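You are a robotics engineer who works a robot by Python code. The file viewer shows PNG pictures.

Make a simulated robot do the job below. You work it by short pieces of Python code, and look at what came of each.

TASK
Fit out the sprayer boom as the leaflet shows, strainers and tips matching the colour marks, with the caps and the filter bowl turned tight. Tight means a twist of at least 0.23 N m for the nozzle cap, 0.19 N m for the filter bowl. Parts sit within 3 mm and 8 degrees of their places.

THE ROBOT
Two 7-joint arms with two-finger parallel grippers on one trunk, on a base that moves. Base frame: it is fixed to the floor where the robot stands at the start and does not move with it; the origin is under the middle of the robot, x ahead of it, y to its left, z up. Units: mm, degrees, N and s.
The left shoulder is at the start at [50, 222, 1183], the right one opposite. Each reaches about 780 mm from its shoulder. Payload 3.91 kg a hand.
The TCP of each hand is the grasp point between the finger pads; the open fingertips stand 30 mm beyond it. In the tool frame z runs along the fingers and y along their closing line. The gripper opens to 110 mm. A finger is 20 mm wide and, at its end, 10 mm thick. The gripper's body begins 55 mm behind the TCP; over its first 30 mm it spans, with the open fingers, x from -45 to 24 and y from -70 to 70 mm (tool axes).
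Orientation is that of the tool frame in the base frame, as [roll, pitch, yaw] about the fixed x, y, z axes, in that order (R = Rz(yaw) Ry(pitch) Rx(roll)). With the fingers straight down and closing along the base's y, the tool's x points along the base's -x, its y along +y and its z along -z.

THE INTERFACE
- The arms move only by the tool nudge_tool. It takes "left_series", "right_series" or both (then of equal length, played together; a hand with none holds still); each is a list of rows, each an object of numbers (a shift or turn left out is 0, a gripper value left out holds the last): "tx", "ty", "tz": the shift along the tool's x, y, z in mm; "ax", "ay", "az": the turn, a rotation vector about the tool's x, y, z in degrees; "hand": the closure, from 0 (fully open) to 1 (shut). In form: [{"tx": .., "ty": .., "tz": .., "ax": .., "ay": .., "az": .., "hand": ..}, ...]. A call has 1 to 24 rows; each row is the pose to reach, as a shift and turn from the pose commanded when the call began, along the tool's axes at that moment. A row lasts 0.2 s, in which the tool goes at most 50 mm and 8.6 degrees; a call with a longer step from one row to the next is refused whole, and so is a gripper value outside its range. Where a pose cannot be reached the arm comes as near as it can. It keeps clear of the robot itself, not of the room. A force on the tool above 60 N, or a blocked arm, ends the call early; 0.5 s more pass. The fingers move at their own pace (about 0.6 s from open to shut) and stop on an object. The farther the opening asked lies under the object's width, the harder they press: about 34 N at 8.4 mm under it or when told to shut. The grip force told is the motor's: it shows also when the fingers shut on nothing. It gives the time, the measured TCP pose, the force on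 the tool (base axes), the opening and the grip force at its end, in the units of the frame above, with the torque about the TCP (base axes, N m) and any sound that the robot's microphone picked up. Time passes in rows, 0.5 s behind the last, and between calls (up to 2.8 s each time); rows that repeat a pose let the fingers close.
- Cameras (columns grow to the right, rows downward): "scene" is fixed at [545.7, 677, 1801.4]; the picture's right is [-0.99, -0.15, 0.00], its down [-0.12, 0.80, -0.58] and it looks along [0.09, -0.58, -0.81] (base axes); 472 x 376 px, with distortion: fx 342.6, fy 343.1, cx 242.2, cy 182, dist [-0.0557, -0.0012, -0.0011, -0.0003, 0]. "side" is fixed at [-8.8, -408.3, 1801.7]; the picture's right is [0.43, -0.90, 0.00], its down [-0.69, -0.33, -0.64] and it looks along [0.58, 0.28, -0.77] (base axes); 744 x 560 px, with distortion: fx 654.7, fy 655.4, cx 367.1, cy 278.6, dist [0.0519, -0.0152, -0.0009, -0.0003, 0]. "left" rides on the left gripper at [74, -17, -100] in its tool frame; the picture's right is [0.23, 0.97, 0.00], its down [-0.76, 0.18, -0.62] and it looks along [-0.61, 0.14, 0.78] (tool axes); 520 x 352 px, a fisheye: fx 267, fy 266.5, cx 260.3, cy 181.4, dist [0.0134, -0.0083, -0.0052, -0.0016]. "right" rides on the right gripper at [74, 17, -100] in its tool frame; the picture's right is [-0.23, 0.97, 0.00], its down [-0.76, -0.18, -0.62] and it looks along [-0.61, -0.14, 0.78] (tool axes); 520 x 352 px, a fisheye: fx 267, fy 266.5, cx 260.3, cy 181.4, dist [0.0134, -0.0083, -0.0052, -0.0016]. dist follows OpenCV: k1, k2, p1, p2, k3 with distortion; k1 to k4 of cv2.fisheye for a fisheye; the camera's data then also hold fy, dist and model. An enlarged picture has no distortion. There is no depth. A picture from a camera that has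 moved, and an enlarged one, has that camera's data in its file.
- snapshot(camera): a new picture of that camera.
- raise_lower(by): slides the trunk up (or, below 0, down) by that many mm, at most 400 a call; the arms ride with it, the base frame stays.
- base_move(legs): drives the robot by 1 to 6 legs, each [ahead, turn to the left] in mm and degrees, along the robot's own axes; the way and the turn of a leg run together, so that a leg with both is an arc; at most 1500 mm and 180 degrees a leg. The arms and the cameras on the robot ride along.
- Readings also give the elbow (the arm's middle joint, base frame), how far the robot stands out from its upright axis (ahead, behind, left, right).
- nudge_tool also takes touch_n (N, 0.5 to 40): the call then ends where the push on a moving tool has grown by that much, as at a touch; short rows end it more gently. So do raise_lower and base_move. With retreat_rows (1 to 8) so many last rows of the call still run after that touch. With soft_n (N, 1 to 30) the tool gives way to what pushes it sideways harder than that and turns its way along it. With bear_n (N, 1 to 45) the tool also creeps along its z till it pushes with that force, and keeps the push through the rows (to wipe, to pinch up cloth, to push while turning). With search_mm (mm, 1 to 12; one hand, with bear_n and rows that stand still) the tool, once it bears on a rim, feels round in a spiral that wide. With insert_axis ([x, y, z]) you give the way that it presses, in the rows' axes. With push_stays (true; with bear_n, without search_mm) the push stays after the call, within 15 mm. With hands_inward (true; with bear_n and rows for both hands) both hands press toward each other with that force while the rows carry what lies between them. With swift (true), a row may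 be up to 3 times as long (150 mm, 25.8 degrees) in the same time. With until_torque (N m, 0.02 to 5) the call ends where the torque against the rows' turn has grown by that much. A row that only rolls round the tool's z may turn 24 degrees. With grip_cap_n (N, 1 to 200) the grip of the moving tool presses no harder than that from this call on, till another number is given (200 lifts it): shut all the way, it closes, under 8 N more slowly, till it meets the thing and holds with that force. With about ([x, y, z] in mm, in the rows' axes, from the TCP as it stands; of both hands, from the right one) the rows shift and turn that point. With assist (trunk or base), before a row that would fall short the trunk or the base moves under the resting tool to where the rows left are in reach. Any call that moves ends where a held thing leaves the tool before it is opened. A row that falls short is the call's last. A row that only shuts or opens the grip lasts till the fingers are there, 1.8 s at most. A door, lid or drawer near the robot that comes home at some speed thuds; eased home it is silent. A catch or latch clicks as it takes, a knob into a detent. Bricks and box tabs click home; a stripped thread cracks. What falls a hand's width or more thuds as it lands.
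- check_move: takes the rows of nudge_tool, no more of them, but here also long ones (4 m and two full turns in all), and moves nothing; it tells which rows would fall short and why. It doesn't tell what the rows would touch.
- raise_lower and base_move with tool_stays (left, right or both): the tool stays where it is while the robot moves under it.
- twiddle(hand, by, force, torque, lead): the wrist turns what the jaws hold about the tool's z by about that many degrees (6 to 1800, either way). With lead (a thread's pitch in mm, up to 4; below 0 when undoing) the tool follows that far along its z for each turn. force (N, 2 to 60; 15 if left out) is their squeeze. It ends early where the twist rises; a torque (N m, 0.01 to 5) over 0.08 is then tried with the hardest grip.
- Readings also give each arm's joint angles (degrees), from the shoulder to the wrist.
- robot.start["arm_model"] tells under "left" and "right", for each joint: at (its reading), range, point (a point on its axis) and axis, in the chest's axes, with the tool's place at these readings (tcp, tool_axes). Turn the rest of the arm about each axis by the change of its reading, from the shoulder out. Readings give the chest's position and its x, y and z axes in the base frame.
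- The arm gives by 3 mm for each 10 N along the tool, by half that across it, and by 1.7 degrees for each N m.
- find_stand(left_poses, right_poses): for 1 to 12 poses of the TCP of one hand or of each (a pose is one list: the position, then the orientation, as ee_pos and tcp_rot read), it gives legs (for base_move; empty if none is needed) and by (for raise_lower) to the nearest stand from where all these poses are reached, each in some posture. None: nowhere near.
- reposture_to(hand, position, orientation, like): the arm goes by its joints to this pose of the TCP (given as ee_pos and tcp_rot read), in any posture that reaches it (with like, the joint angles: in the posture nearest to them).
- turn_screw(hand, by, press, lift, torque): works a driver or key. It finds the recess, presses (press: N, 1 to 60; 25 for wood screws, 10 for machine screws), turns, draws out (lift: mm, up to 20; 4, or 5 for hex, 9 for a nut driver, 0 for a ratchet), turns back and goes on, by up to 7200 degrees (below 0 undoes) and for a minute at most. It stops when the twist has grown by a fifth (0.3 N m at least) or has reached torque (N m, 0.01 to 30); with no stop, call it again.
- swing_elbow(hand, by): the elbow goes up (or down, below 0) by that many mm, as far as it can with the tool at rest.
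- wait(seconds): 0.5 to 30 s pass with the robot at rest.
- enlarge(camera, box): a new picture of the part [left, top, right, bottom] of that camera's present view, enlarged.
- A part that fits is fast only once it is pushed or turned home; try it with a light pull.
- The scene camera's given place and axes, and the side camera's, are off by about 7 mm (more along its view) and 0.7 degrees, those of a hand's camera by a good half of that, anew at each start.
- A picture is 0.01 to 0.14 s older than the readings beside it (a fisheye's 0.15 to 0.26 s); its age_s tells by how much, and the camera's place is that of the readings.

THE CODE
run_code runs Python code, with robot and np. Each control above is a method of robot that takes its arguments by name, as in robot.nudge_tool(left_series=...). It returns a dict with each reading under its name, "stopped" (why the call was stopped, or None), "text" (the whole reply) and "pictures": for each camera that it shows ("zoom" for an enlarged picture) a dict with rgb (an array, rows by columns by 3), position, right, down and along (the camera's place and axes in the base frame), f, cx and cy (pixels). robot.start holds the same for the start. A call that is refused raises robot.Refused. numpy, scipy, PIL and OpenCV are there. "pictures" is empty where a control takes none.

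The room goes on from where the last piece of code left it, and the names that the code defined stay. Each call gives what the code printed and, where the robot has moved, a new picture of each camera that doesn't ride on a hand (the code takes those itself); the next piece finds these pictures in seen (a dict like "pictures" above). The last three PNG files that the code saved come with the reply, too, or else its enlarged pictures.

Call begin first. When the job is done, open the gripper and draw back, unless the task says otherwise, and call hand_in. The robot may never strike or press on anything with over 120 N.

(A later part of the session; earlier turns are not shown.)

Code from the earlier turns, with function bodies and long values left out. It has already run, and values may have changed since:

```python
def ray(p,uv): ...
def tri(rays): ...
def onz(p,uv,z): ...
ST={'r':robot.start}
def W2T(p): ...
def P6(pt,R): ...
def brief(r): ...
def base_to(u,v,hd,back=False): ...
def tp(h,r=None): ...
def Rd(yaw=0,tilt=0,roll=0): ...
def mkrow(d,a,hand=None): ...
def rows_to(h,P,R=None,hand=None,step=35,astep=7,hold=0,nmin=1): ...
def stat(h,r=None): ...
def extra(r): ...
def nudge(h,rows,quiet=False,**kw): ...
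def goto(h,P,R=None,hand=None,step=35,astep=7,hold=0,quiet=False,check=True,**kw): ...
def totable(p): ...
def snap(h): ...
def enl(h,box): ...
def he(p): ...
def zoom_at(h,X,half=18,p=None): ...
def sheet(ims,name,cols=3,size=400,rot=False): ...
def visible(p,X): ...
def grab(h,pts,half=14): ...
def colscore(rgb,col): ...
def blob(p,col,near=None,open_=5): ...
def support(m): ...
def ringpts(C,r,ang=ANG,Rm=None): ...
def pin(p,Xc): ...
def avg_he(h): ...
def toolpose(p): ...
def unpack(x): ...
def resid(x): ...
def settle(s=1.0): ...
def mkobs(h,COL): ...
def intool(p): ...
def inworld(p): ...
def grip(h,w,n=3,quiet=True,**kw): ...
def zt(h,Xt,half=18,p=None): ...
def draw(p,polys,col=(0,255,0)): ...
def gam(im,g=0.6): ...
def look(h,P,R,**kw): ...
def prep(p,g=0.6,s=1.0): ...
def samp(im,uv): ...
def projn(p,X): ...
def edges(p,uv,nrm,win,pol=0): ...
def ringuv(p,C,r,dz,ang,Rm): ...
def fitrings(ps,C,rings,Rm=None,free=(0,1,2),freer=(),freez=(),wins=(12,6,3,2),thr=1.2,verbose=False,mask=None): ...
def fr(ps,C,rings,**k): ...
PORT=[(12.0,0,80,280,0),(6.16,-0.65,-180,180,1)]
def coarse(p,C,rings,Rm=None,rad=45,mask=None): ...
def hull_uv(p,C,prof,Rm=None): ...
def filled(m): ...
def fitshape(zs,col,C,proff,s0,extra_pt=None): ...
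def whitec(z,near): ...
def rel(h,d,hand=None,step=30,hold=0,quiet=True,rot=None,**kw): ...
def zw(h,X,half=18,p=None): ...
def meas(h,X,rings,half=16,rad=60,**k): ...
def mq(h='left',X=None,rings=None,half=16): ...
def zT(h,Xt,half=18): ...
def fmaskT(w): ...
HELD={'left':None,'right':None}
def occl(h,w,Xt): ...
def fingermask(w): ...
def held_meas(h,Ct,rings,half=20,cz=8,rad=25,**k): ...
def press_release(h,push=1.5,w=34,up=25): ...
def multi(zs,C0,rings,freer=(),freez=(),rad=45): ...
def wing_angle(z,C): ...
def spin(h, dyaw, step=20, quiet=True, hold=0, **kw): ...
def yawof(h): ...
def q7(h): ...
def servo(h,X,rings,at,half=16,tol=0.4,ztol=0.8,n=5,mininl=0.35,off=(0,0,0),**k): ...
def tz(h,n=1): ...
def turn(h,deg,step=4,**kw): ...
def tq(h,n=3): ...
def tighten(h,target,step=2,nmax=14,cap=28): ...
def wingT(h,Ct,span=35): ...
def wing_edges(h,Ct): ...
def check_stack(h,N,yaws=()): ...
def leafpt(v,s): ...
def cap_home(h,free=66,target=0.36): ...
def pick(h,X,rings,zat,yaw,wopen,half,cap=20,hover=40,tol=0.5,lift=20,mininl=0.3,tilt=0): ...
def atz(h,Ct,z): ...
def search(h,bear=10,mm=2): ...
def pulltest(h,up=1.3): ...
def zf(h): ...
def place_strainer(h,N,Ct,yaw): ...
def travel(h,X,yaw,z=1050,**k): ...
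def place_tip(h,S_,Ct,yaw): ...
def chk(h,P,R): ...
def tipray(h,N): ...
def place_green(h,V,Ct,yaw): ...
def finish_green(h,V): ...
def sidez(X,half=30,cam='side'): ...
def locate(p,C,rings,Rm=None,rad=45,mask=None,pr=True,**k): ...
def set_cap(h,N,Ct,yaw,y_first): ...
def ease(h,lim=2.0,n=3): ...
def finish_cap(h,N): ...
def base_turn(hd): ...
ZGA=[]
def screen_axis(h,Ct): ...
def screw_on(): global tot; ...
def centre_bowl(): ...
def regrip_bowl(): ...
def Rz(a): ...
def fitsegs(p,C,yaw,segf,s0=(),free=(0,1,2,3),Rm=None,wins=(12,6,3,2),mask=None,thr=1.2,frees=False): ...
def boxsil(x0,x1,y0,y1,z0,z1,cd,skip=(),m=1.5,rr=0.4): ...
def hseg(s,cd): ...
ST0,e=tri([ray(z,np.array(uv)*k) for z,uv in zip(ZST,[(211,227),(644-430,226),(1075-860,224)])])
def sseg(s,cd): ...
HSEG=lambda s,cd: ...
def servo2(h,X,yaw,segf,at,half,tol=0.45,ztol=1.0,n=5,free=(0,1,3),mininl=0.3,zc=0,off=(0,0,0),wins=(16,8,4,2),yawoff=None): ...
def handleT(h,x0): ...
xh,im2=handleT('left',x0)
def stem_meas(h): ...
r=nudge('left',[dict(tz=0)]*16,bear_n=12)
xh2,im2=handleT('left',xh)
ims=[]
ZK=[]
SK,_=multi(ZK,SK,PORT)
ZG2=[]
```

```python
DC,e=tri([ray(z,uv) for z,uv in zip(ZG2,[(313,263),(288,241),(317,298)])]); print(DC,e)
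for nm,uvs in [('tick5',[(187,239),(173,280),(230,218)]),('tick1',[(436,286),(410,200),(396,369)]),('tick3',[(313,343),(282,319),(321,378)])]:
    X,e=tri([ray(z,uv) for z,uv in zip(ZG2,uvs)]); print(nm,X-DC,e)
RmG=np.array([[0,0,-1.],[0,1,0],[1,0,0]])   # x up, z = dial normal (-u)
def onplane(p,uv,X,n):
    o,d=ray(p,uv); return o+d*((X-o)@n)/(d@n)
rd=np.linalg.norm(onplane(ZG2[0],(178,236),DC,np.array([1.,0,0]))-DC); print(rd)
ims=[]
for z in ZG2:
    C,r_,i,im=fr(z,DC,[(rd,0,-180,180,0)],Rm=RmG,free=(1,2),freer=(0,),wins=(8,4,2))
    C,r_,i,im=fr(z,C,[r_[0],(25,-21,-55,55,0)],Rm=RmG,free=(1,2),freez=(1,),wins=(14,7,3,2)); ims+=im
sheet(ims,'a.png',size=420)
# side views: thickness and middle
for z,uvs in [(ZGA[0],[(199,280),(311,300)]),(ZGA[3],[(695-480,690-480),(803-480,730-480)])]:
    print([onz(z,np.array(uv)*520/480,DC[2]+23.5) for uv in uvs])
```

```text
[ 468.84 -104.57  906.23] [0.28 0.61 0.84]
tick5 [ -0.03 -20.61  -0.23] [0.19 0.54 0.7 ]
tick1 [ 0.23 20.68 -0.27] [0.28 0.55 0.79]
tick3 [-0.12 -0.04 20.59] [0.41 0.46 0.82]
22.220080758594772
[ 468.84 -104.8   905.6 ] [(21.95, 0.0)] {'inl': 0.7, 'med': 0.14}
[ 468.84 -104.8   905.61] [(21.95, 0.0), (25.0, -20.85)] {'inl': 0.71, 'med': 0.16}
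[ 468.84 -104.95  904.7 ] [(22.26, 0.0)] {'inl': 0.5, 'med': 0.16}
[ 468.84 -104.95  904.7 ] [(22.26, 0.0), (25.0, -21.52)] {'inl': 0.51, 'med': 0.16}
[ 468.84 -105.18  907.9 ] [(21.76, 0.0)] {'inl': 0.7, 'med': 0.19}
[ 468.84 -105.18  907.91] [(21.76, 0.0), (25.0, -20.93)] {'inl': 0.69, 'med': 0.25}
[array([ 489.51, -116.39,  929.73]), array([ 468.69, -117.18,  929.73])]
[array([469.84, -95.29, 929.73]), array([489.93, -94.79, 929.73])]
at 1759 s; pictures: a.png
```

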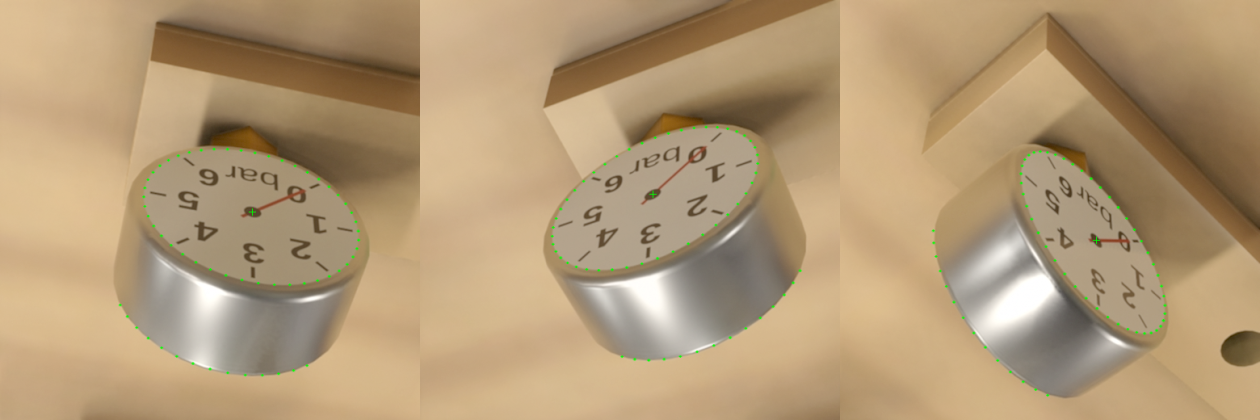

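```python
GAR=[(22.0,0,-180,180,0),(25,-21.1,-50,50,0)]
DC=np.array([468.9,-104.8,906.2])
goto('left',DC+[11,0,70],Rd(0),hand=1-74/110,quiet=True,hold=2); settle()
C,im,d=servo('left',DC,GAR,[11.1,0,66],half=38,n=3,tol=0.8,ztol=1.5,Rm=RmG,rad=40)
r=rel('left',d*[0.5,0.5,1]+[0,0,-54],step=5,hold=1,touch_n=4); settle(); assert not r['stopped']
C,im2,d=servo('left',C,GAR,[11.1,0,12],half=38,n=5,tol=0.5,ztol=1.2,Rm=RmG,rad=25)
P,R=toolpose(snap('left')); Ct0=R.T@(C-P)
grip('left',0,n=6,quiet=False,grip_cap_n=200)
r=rel('left',[0,0,22],step=3,quiet=False,touch_n=10); assert not r['stopped']
rel('left',[0,0,50]); settle()
RmT=np.array([[0,0,1.],[0,1,0],[-1,0,0]])
def gaugeT(h,Ct):
    z=zT(h,np.array(Ct)+[-6,0,10],40); C,r_,i,im=locate(z,Ct,GAR,Rm=RmT,mask=fmaskT(ST['r'][h+'_gripper_width']),rad=20,pr=False); print('  dial in tool',C,i)
    q=dict(z); q['rgb']=im[0]; return C,draw(q,[[C+[0,0,-17],C+[0,0,-23]],[C+[0,-17,0],C+[0,-23,0]],[C+[0,17,0],C+[0,23,0]]],(255,0,255))
Ct,im3=gaugeT('left',Ct0)
sheet([im2,im3],'a.png',size=520)
```

```text
meas [ 469.23 -104.22  905.85] tool [12.13  0.74 70.93] {'inl': 0.66, 'med': 0.21}
  meas [ 469.15 -103.98  905.76] tool [11.64 -0.19 66.46] {'inl': 0.64, 'med': 0.21}
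  left over [-0.37 -0.32 -0.46]
  meas [ 469.31 -103.93  905.42] tool [11.21 -0.16 11.25] {'inl': 0.68, 'med': 0.19}
  left over [-0.18 -0.09  0.75]
left P=[ 480.22 -103.51  917.3 ] yaw=0.2 tilt=0.3 roll=-0.3 F=[-0.   -0.32  0.5 ] T=[0.01 0.01 0.  ] w=48.2 g=33.5 q=[78, 16, -98, 116, -106, 85, -76] stop=None
left P=[ 478.64 -104.46  938.2 ] yaw=0.2 tilt=0.3 roll=-0.3 F=[ 0.    0.32 -1.6 ] T=[ 0.03 -0.01 -0.01] w=48.2 g=34.0 q=[80, 16, -96, 117, -103, 86, -76] stop=None
  dial in tool [11.66  0.04 10.97] {'inl': 0.68, 'med': 0.17}
at 1772 s; pictures: scene, side, a.png
```

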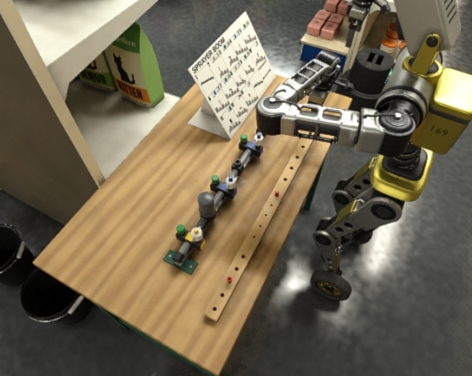

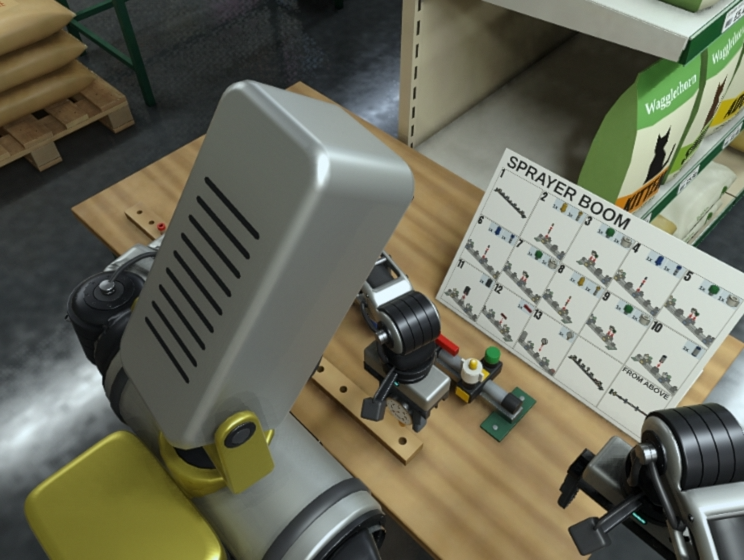

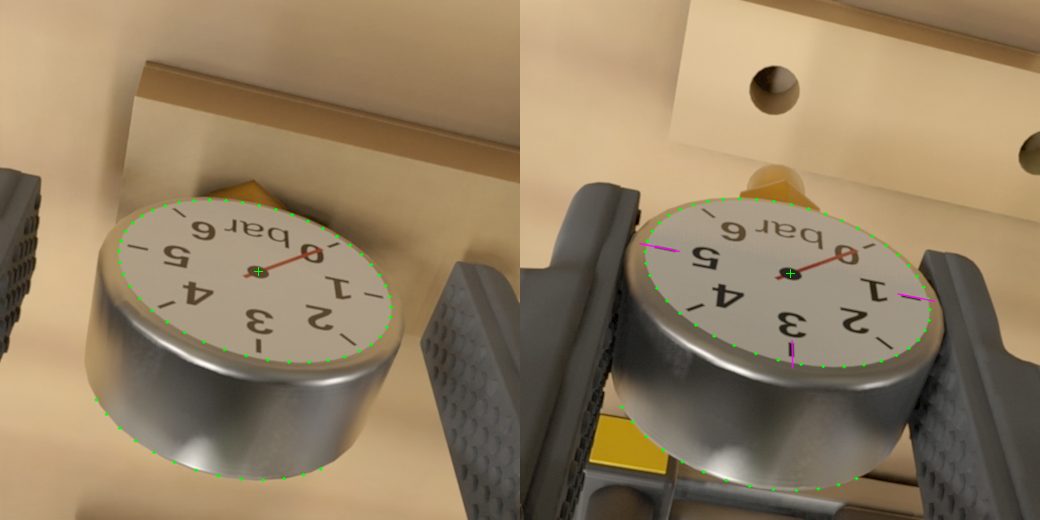

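```python
print(PORT, GAR, RmG, SK if 'SK' in globals() else None, HELD)
stat('left')
```

```text
[(12.0, 0, 80, 280, 0), (6.16, -0.65, -180, 180, 1)] [(22.0, 0, -180, 180, 0), (25, -21.1, -50, 50, 0)] [[ 0.  0. -1.]
 [ 0.  1.  0.]
 [ 1.  0.  0.]] [641.45 174.5  917.66] {'left': None, 'right': None}
left P=[ 478.39 -104.01  988.9 ] yaw=0.2 tilt=0.3 roll=-0.3 F=[-0.16 -0.47 -1.2 ] T=[ 0.01  0.01 -0.01] w=48.2 g=33.7 q=[85, 16, -90, 119, -95, 91, -75] stop=None
at 1772 s; pictures: none, as the robot has not moved
```

```python
HELD['left']=(0.3,0,[(25,-14,36),(9,36,48),(6,48,60)])
SK=np.array([641.6,174.7,916.6])
travel('left',SK,-0.3,1060); settle()
stat('left')
a=snap('left'); b=zw('left',SK,40); c=sidez(SK+[0,0,60],120,'side'); d=sidez(SK+[0,0,60],120,'scene')
def rgb(x): return x['rgb'] if isinstance(x,dict) else x
sheet([gam(rgb(a)),gam(rgb(b)),rgb(c),rgb(d)],'a.png',size=520,cols=2)
```

```text
left P=[ 642.21  176.85 1060.8 ] yaw=-0.3 tilt=-0.1 roll=-0.0 F=[-0.25  0.13 -0.8 ] T=[0.03 0.02 0.01] w=48.2 g=34.2 q=[88, 57, -79, 100, -89, 100, -136] stop=None
at 1777 s; pictures: scene, side, a.png
```

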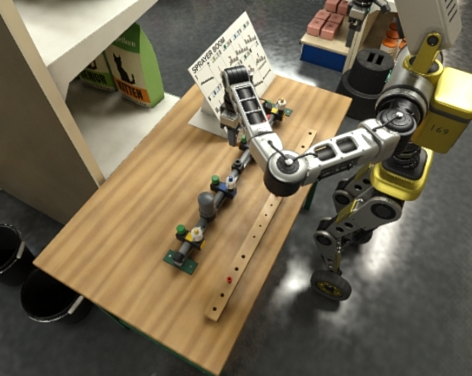

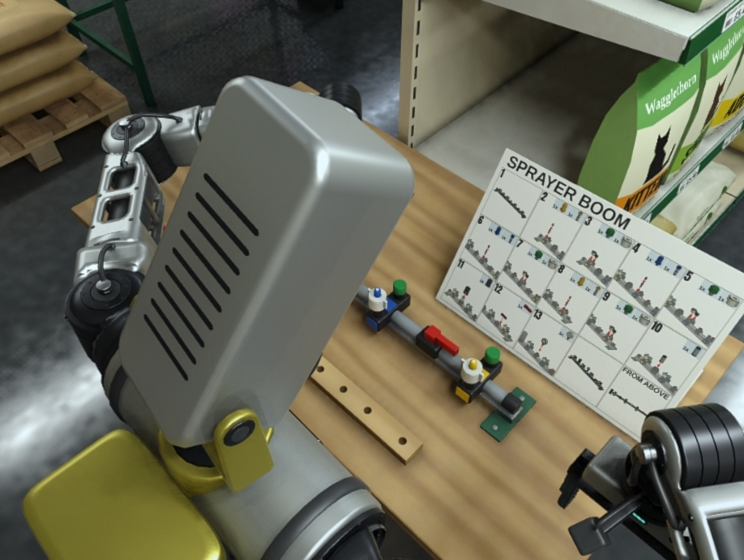

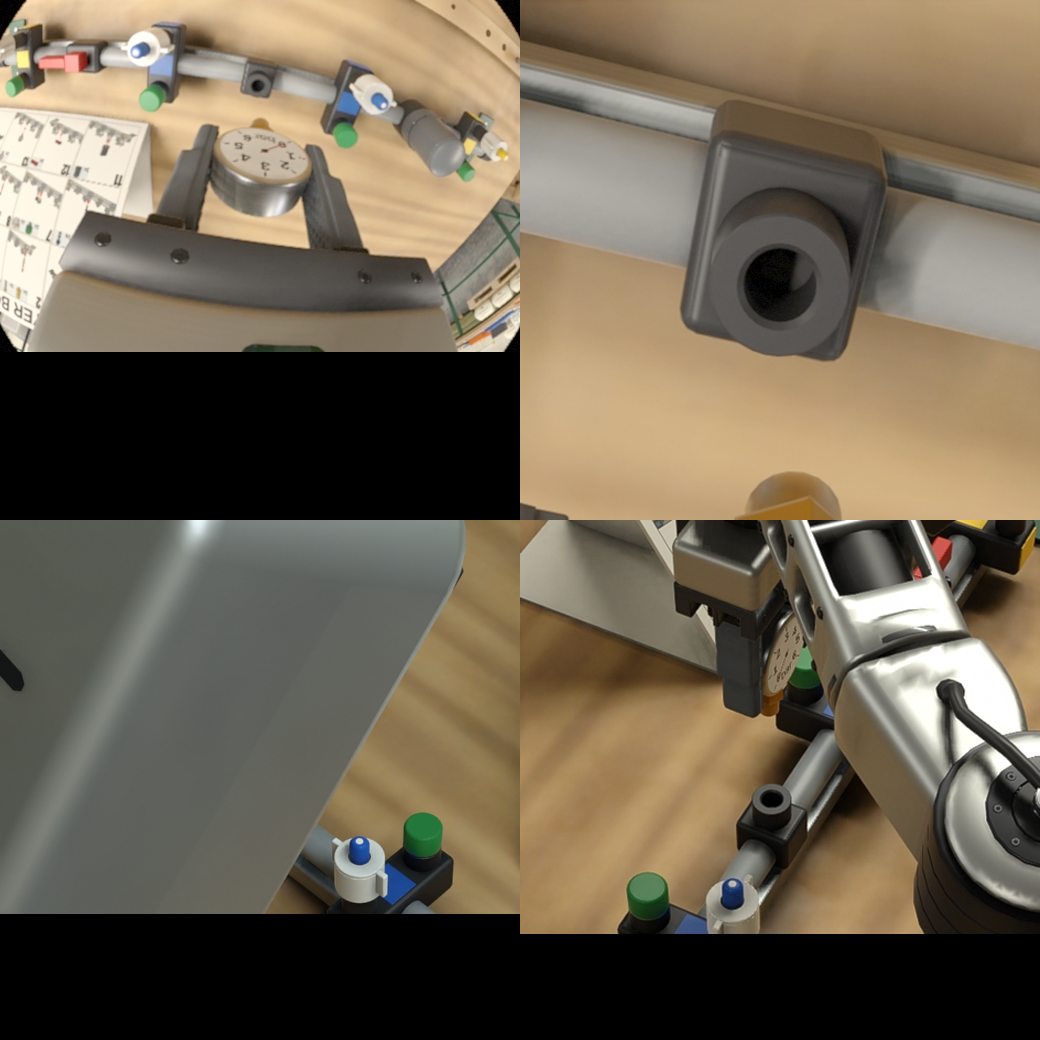

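```python
h='left'
e1=robot.enlarge(camera='side',box=[510,300,600,390])['pictures']['zoom']['rgb']
e2=robot.enlarge(camera='side',box=[555,330,680,440])['pictures']['zoom']['rgb']
goto(h,SK+[0,0,100],Rd(-0.3),hold=1,quiet=True); settle()
C,im,d=servo(h,SK,PORT,[0.3,0,95],half=22,tol=0.7,n=3,ztol=1.5)
Cg,img=gaugeT(h,[11.66,0.04,10.97])
sheet([e1,e2,im,img],'a.png',size=520,cols=2)
```

```text
meas [639.87 175.11 919.84] tool [ 0.91  1.02 95.62] {'inl': 0.12, 'med': 0.27}
Traceback (most recent call last):
  File "code135", line 5, in <module>
    C,im,d=servo(h,SK,PORT,[0.3,0,95],half=22,tol=0.7,n=3,ztol=1.5)
           ~~~~~^^^^^^^^^^^^^^^^^^^^^^^^^^^^^^^^^^^^^^^^^^^^^^^^^^^
  File "code44", line 5, in servo
    if i['inl']<mininl: sheet([im],'a.png',size=520); raise RuntimeError('bad fit')
                                                      ^^^^^^^^^^^^^^^^^^^^^^^^^^^^^
RuntimeError: bad fit
at 1779 s; pictures: scene, side, a.png
```

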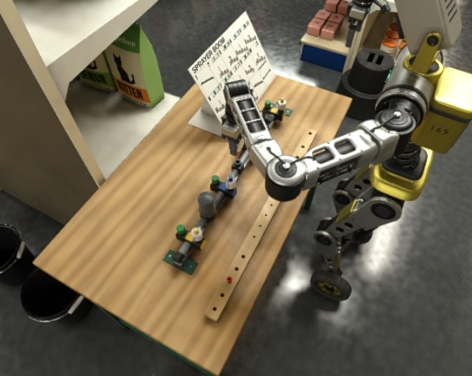

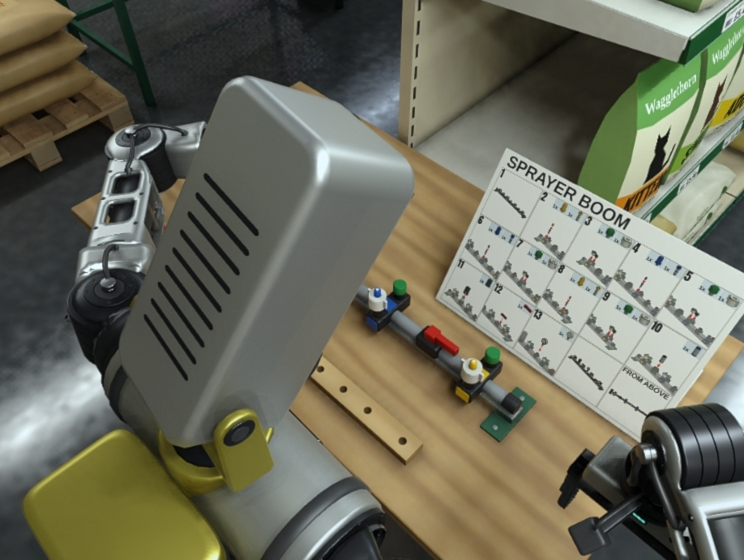

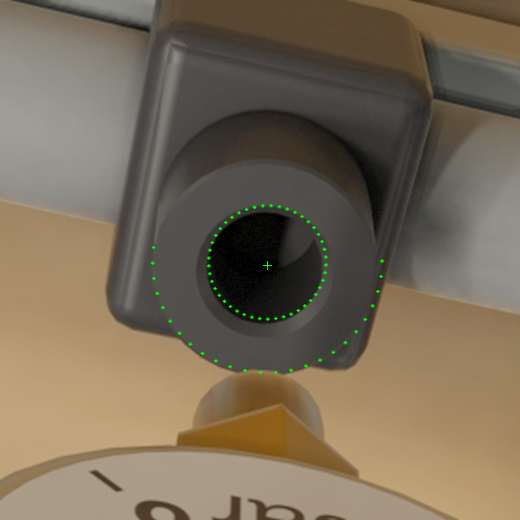

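```python
z1=zw(h,SK,24); 
from PIL import Image
im1=gam(z1['rgb']); print(im1.shape)
Image.fromarray(im1).resize((im1.shape[1]*2,im1.shape[0]*2),Image.BICUBIC).save('b.png')
sheet([e1,e2],'a.png',size=700,cols=2)
```

```text
(520, 520, 3)
at 1779 s; pictures: b.png, a.png
```

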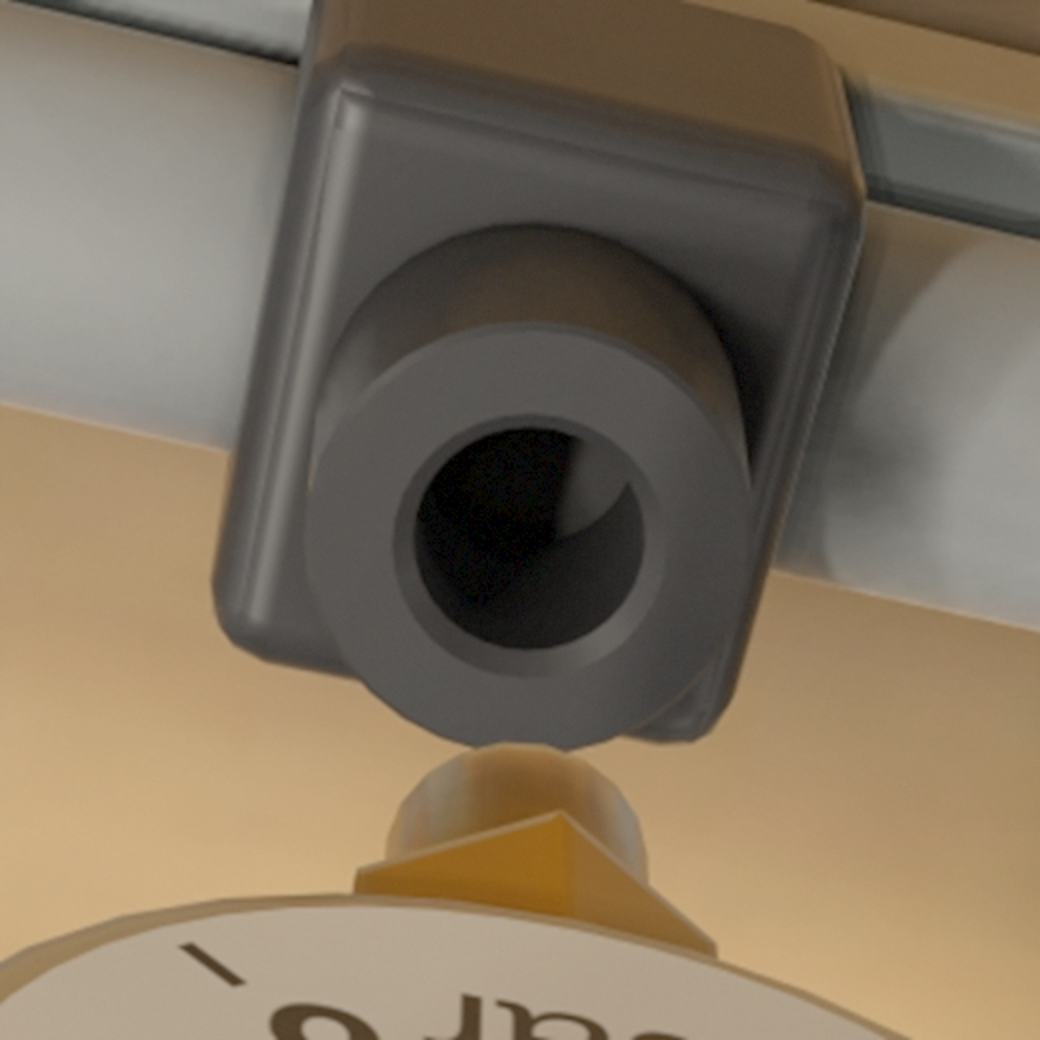

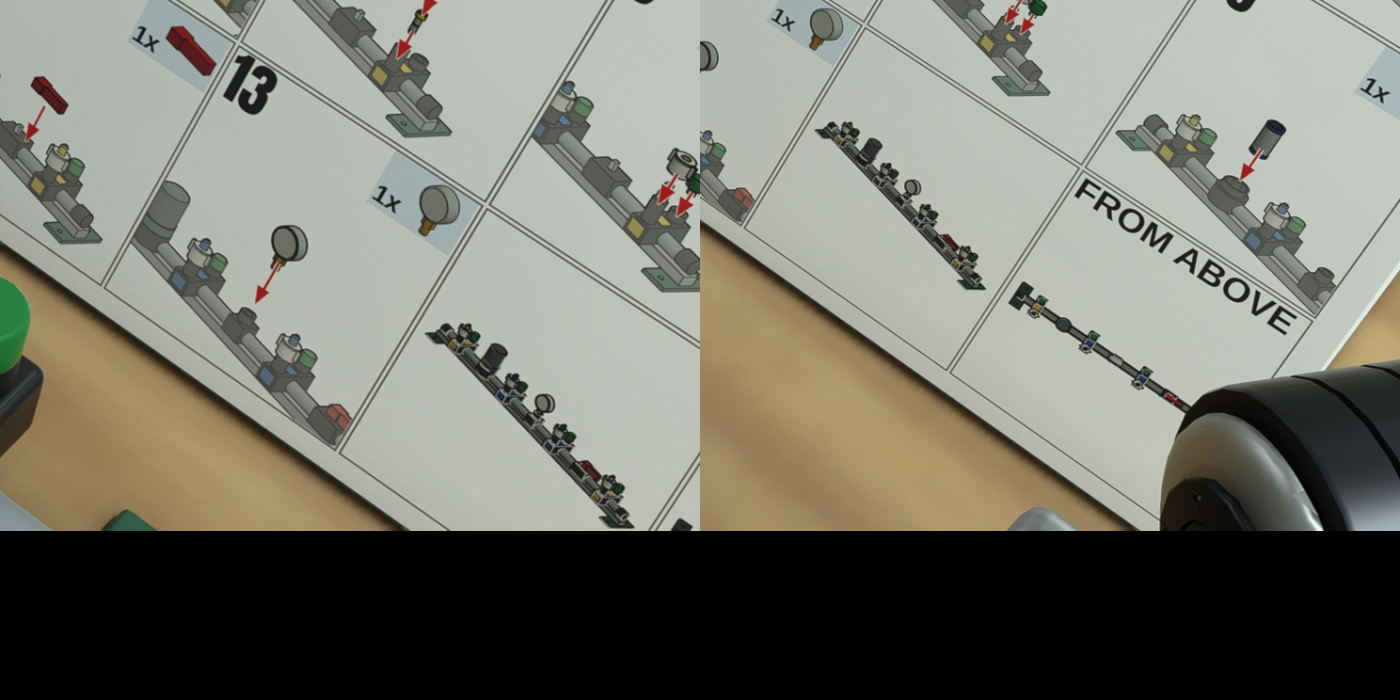

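```python
rel(h,[0,0,14],step=7,hold=1); settle()
z2=zw(h,SK,24)
rel(h,[0,12,0],step=7,hold=1); settle()
z3=zw(h,SK,24)
rel(h,[0,-24,0],step=7,hold=1); settle()
z4=zw(h,SK,24)
R0=[(12.0,0,-70,70,0),(7.3,0,-180,180,0),(6.2,-1.2,-180,180,1),(12.0,0,140,220,0)]
for z in (z1,z2,z3,z4):
    C_,rg,i,im=fitrings(z,[641.0,175,917.0],R0,free=(0,1),freer=(0,1,2,3),freez=(2,),wins=(14,7,4,2.5,2),thr=0.6,verbose=True)
C_,rg,i,ims=fitrings([z1,z2,z3,z4],[641.0,175,917.0],R0,free=(0,1,2),freer=(0,1,2,3),freez=(2,),wins=(14,7,4,2.5,2),thr=0.6,verbose=True)
sheet(ims,'a.png',size=520,cols=2)
```

```text
[641.4  175.16 917.  ] [(np.float64(11.75), 0), (np.float64(6.12), 0), (np.float64(6.12), np.float64(-0.01)), (np.float64(12.19), 0)] {'inl': 0.85, 'med': 0.06}
[641.68 174.25 917.  ] [(np.float64(11.72), 0), (np.float64(6.09), 0), (np.float64(6.09), np.float64(-0.01)), (np.float64(12.13), 0)] {'inl': 0.83, 'med': 0.06}
[641.7  174.19 917.  ] [(np.float64(11.78), 0), (np.float64(6.12), 0), (np.float64(6.12), np.float64(-0.0)), (np.float64(12.2), 0)] {'inl': 0.86, 'med': 0.06}
[641.38 173.97 917.  ] [(np.float64(12.48), 0), (np.float64(6.92), 0), (np.float64(6.16), np.float64(-2.14)), (np.float64(11.36), 0)] {'inl': 0.63, 'med': 0.11}
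[640.06 174.04 920.32] [(np.float64(11.2), 0), (np.float64(6.38), 0), (np.float64(6.01), np.float64(1.06)), (np.float64(12.38), 0)] {'inl': 0.3, 'med': 0.21}
at 1784 s; pictures: scene, side, a.png
```

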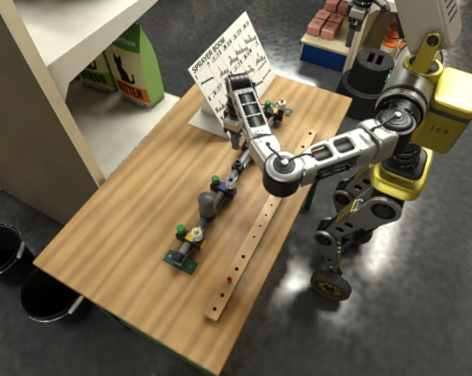

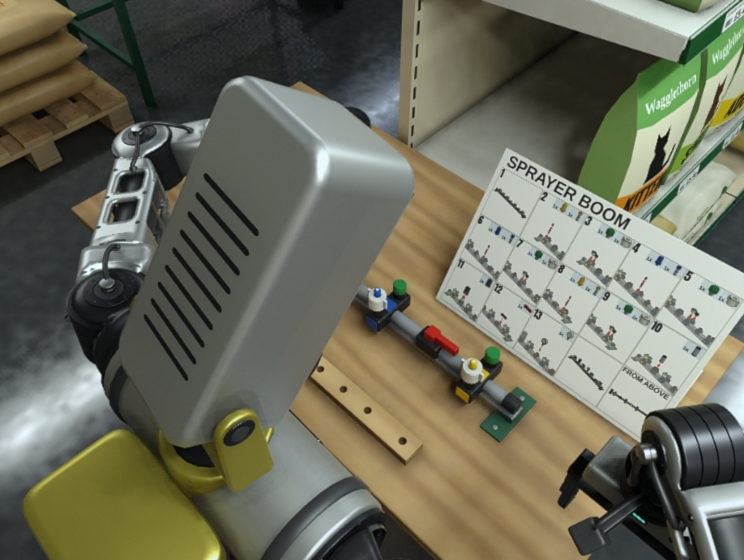

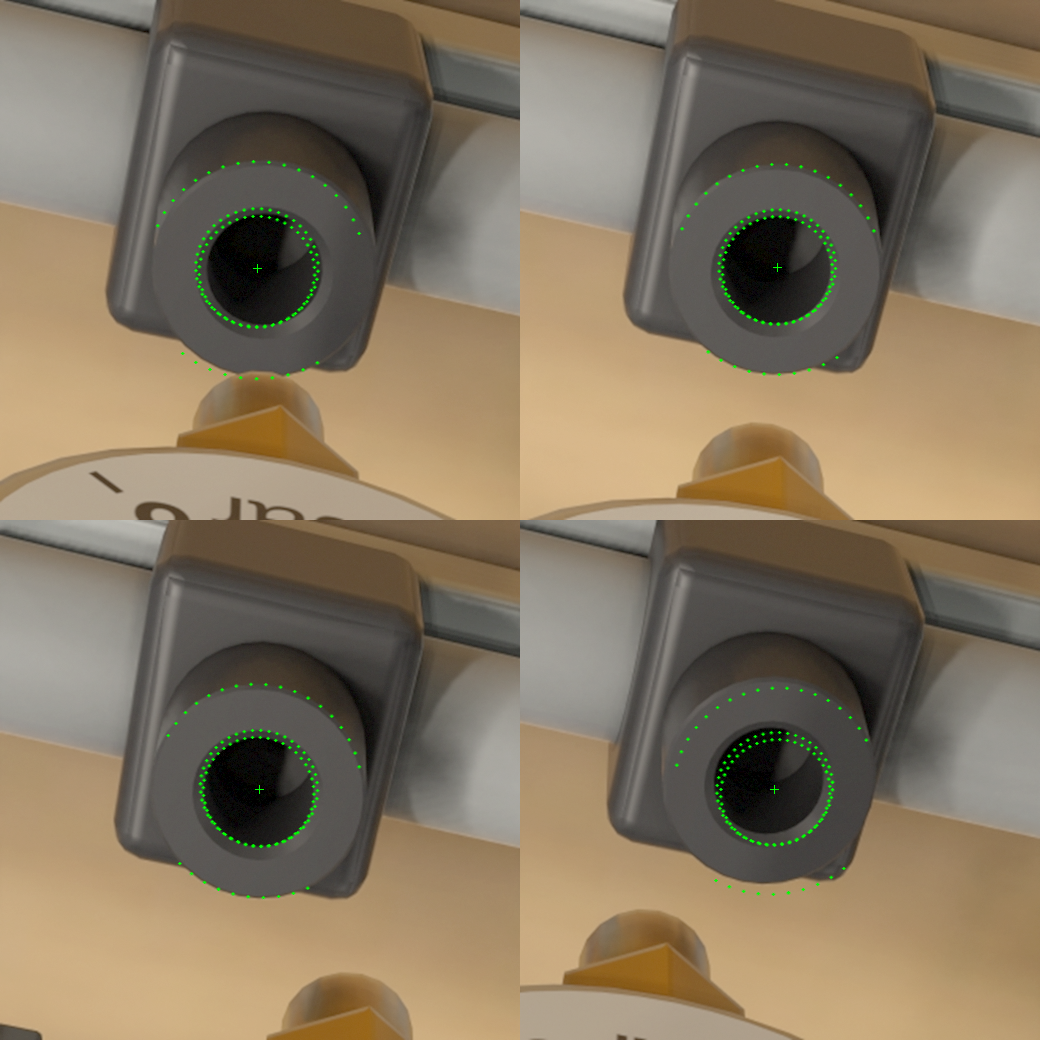

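```python
SKR=[(12.0,0,-70,70,0),(6.16,-0.65,-180,180,1),(12.0,0,140,220,0)]
for z in (z1,z2,z3,z4):
    C_,rg,i,im=fitrings(z,[641.4,174.6,917.0],SKR,wins=(10,6,4,2.5,2),thr=0.6,verbose=True)
SK=np.array([641.5,174.4,917.])
goto(h,SK+[0,0,104],Rd(-0.3),hold=1,quiet=True); settle()
def skmeas(C0,rings=SKR,half=24,free=(0,1,2)):
    z=zw(h,C0,half); C_,rg,i,im=fitrings(z,C0,rings,wins=(14,8,4,2.5,2),thr=0.6,free=free,mask=None)
    P,R=z['tool']; print('  socket',C_,'in tool',R.T@(C_-P),i); return C_,R.T@(C_-P),im[0]
C_,Ctl,imA=skmeas(SK)
zs=zT(h,[3,0,55],16)
out=[]
Rz_=np.diag([1,-1,-1.])
for zz in (58,60,62):
    Cs,rg,i,im=fitrings(zs,[0.3,0,zz],[(5.8,0,-85,85,0)],Rm=Rz_,free=(0,1),freer=(0,),wins=(20,10,5,3),thr=0.4,verbose=True); out.append(im[0])
Cg,img=gaugeT(h,[11.66,0.04,10.97])
sheet([imA,img,out[1],gam(zs['rgb'])],'a.png',size=520,cols=2)
```

```text
[641.92 175.28 916.35] [(12.0, 0), (6.16, -0.65), (12.0, 0)] {'inl': 0.85, 'med': 0.09}
[642.52 174.46 915.4 ] [(12.0, 0), (6.16, -0.65), (12.0, 0)] {'inl': 0.81, 'med': 0.08}
[642.12 174.23 916.5 ] [(12.0, 0), (6.16, -0.65), (12.0, 0)] {'inl': 0.81, 'med': 0.08}
[641.32 173.95 915.65] [(12.0, 0), (6.16, -0.65), (12.0, 0)] {'inl': 0.88, 'med': 0.09}
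  socket [642.09 174.64 916.07] in tool [  0.77  -3.83 104.74] {'inl': 0.89, 'med': 0.07}
[ 0.89  0.07 58.  ] [(np.float64(5.86), 0)] {'inl': 0.88, 'med': 0.15}
[-0.11  0.29 60.  ] [(np.float64(5.93), 0)] {'inl': 0.84, 'med': 0.15}
[-1.11  0.51 62.  ] [(np.float64(6.0), 0)] {'inl': 0.86, 'med': 0.14}
  dial in tool [11.45  0.11 11.23] {'inl': 0.64, 'med': 0.22}
at 1786 s; pictures: scene, side, a.png
```

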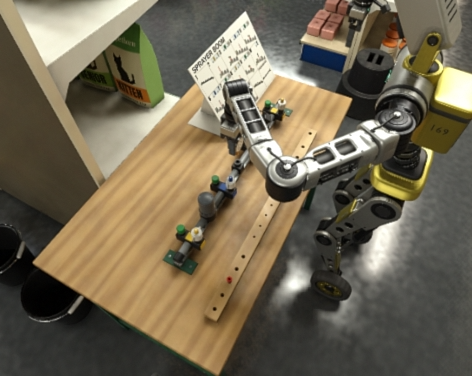

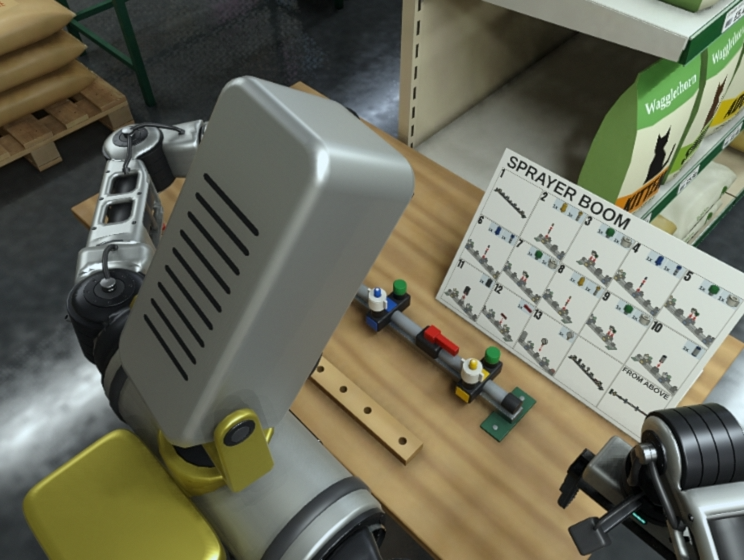

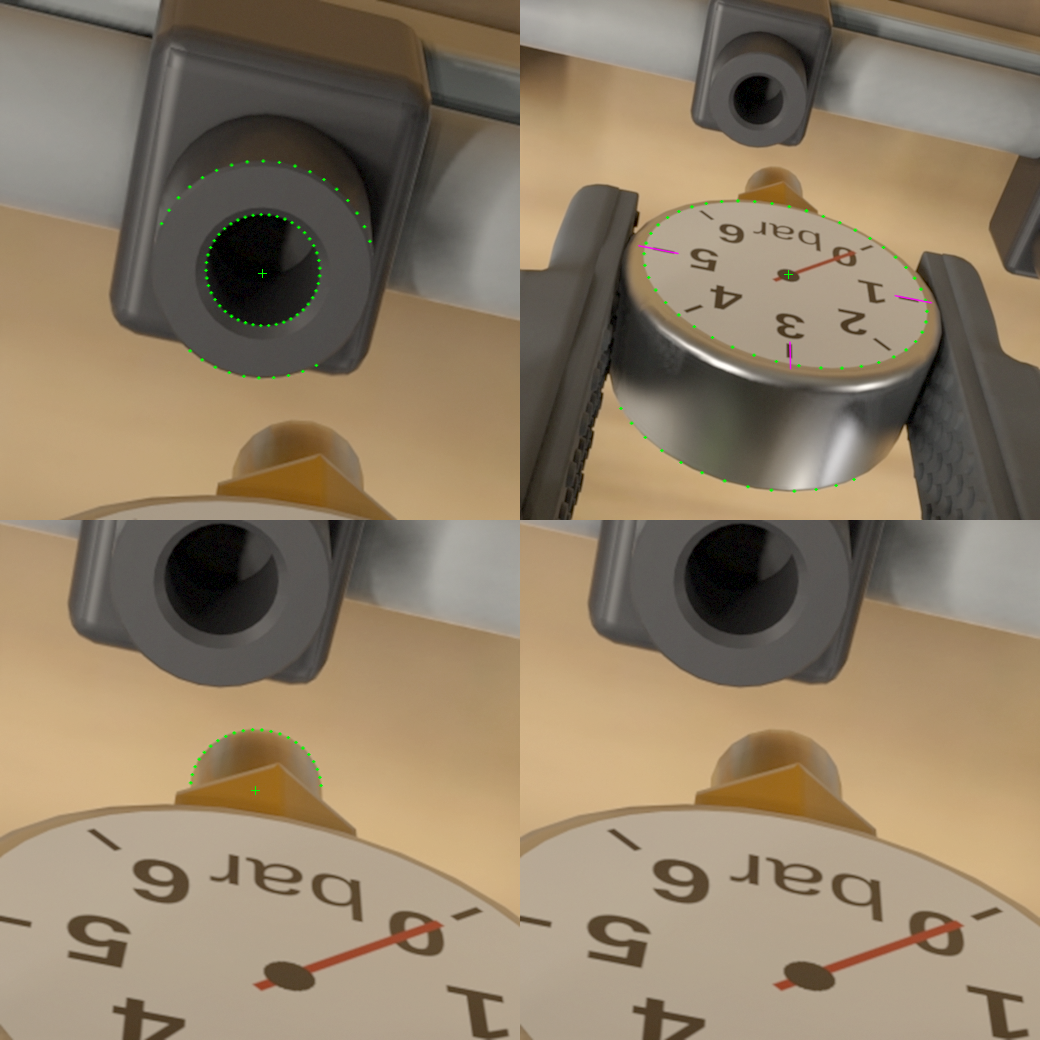

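```python
stat(h)
def skservo(zt_,rings=SKR,n=4,tol=0.5,free=(0,1,2)):
    global SK
    for it in range(n):
        C_,Ctl,im=skmeas(SK,rings,free=free); P,R=tp(h)
        a=R@np.array([0.3,0.2,59.])-np.array([0,0,zt_-59]); d=R@Ctl-a
        SK=C_
        if (np.linalg.norm(d[:2])<tol and abs(d[2])<1.5) or it==n-1: break
        rel(h,d*(1 if np.linalg.norm(d)>1.5 else 0.7),hold=1,step=8); settle()
    print('  left over',d); return im,d
imA,d=skservo(100)
rel(h,d*[0.5,0.5,1]+[0,0,-28],step=4,hold=1,touch_n=3); settle(); stat(h)
z=zw(h,SK,24)
C_,Ctl,imB=skmeas(SK,[(12.0,0,-80,80,0),(6.16,-0.65,-70,70,1)],free=(0,1))
sheet([imA,imB,gam(z['rgb']),sidez(SK+[0,0,20],60,'scene')],'a.png',size=520,cols=2)
```

```text
left P=[ 641.8   178.09 1021.5 ] yaw=-0.3 tilt=0.3 roll=0.1 F=[-0.28 -0.41 -0.3 ] T=[-0.   -0.02  0.02] w=48.2 g=33.8 q=[83, 58, -80, 101, -93, 95, -136] stop=None
  socket [642.13 174.65 915.97] in tool [  0.73  -3.81 104.85] {'inl': 0.87, 'med': 0.08}
  socket [643.06 174.65 916.  ] in tool [  0.05   0.05 100.39] {'inl': 0.83, 'med': 0.08}
  left over [ 0.46 -0.08 -0.39]
left P=[643.28 175.21 988.3 ] yaw=-0.3 tilt=0.3 roll=0.1 F=[-0.03  0.41 -0.6 ] T=[0.01 0.01 0.  ] w=48.2 g=33.5 q=[80, 58, -81, 101, -96, 91, -136] stop=None
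  socket [642.77 175.28 916.  ] in tool [ 0.56  0.1  71.94] {'inl': 0.85, 'med': 0.12}
at 1790 s; pictures: scene, side, a.png
```

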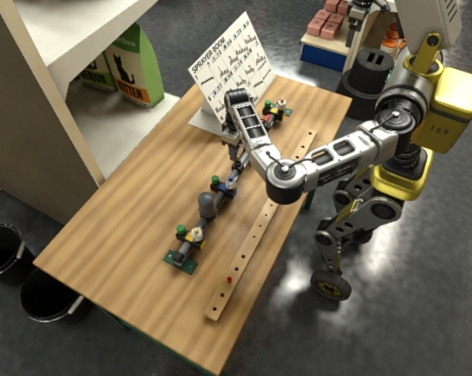

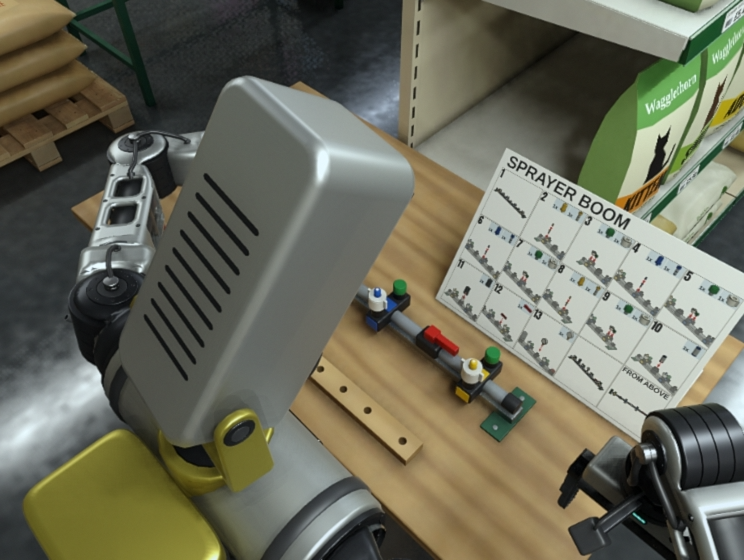

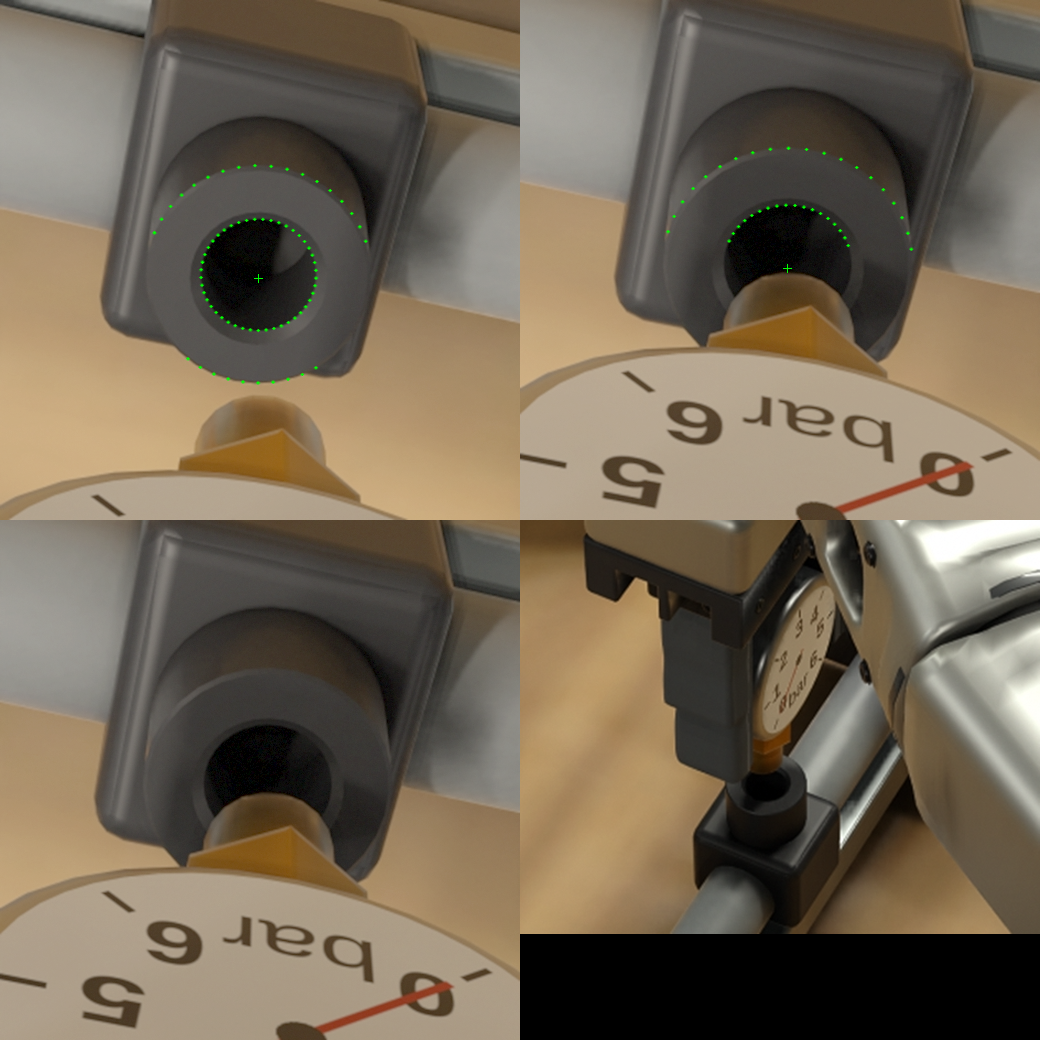

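```python
r=rel(h,[0,0,-22],step=1,touch_n=4,quiet=False); settle(); print('z',zf(h), 'heard',r.get('heard'))
print(tq(h,1))
Cg,img=gaugeT(h,[11.45,0.11,11.2])
sheet([gam(zw(h,SK,24)['rgb']),img,sidez(SK+[0,0,20],60,'scene')],'a.png',size=520,cols=3)
```

```text
left P=[641.13 174.07 966.4 ] yaw=-0.3 tilt=0.3 roll=0.1 F=[-0.47 -0.16 -0.8 ] T=[-0.01 -0.03  0.01] w=48.2 g=34.2 q=[81, 58, -86, 101, -96, 87, -135] stop=None
z 966.2591072726348 heard None
(0.01, array([ 0.16, -0.26, -0.97]))
  dial in tool [11.39  0.12 11.17] {'inl': 0.7, 'med': 0.2}
at 1797 s; pictures: scene, side, a.png
```

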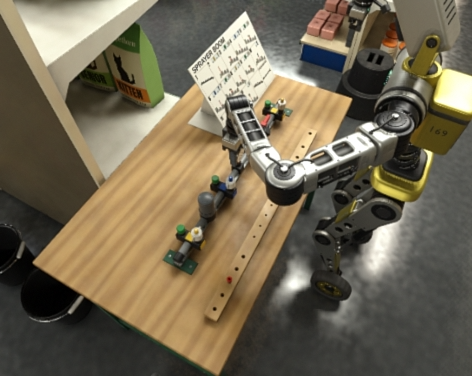

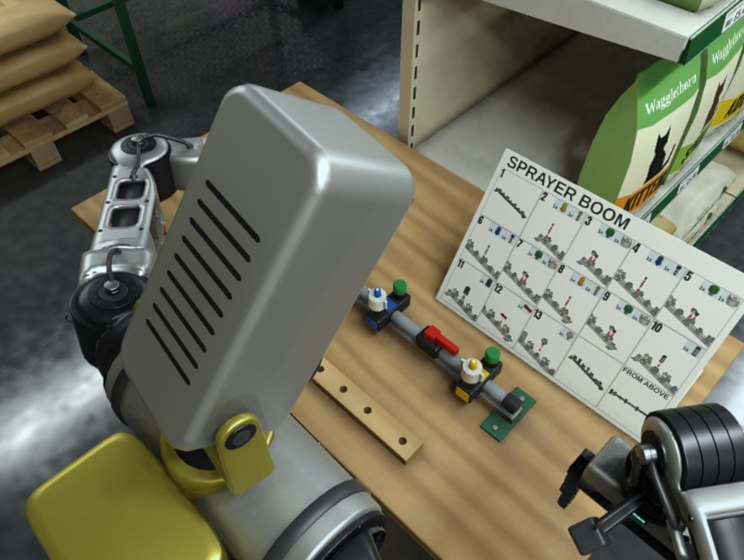

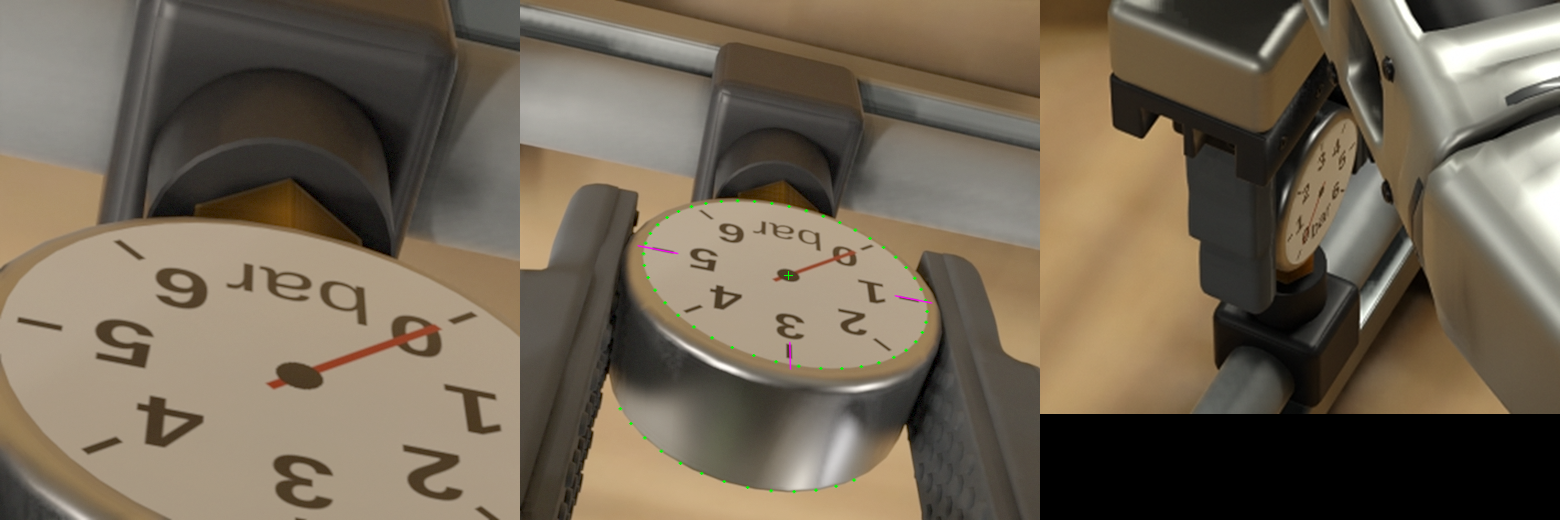

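```python
r=search(h,12); settle(); print('z',zf(h),'heard',r.get('heard')); print(r['text'][:900])
print(tq(h,1))
Cg,img=gaugeT(h,[11.45,0.11,11.2])
sheet([gam(zw(h,SK,24)['rgb']),img,sidez(SK+[0,0,20],60,'scene')],'a.png',size=520,cols=3)
```

```text
search: {'the left tool went since the first touch': [0.3, 0.2, 0.0], 'heard': 'snap', 'stopped in row 4 (left hand)': 'it sank and bears again, or is held from two sides; the commanded pose is now the measured one'} P [642.65 174.26 964.6 ] meanF [-1.23, 1.66, 7.32]
z 964.0271501601748 heard snap
time: 1798.3
left_ee_pos: [664.8, -37.5, 964.6]
left_tcp_rot: [-179.8, 0.6, 161.3]
left_wrist_force: [-2.8, -0.2, -0.7]
left_mean force: [-1.23, 1.66, 7.32]
left_torque: [0.02, -0.01, 0.0]
left_gripper_width: 48.2
left_finger_force: 33.7
left_joint angles: [80.3, 58.0, -85.4, 100.7, -95.9, 86.9, -135.5]
left_elbow: [514.6, 212.9, 1170.6]
right_ee_pos: [308.6, -533.9, 1129.9]
right_tcp_rot: [-179.8, -0.1, 159.9]
right_wrist_force: [0.0, -0.4, -0.4]
right_mean force: [0.08, -0.02, 0.02]
right_torque: [-0.03, 0.01, -0.02]
right_gripper_width: 110.0
right_finger_force: 0.0
right_joint angles: [85.6, 78.7, -56.2, 130.4, -70.6, 112.9, -125.1]
right_elbow: [82.1, -668.4, 1202.6]
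left joints allow a turn about the tool's z of: [30.0, -310.0]
the left tool went since the first touch: [0.3, 0.2, 0.0]
trunk travel left (down, up): [-440.0, 43.0]
robot x, y, heading: [141.7, -142.8, -20.4]
stands ou
(0.0, array([-2.48, -0.87,  0.29]))
  dial in tool [11.56  0.08 10.59] {'inl': 0.58, 'med': 0.21}
at 1800 s; pictures: scene, side, a.png
```

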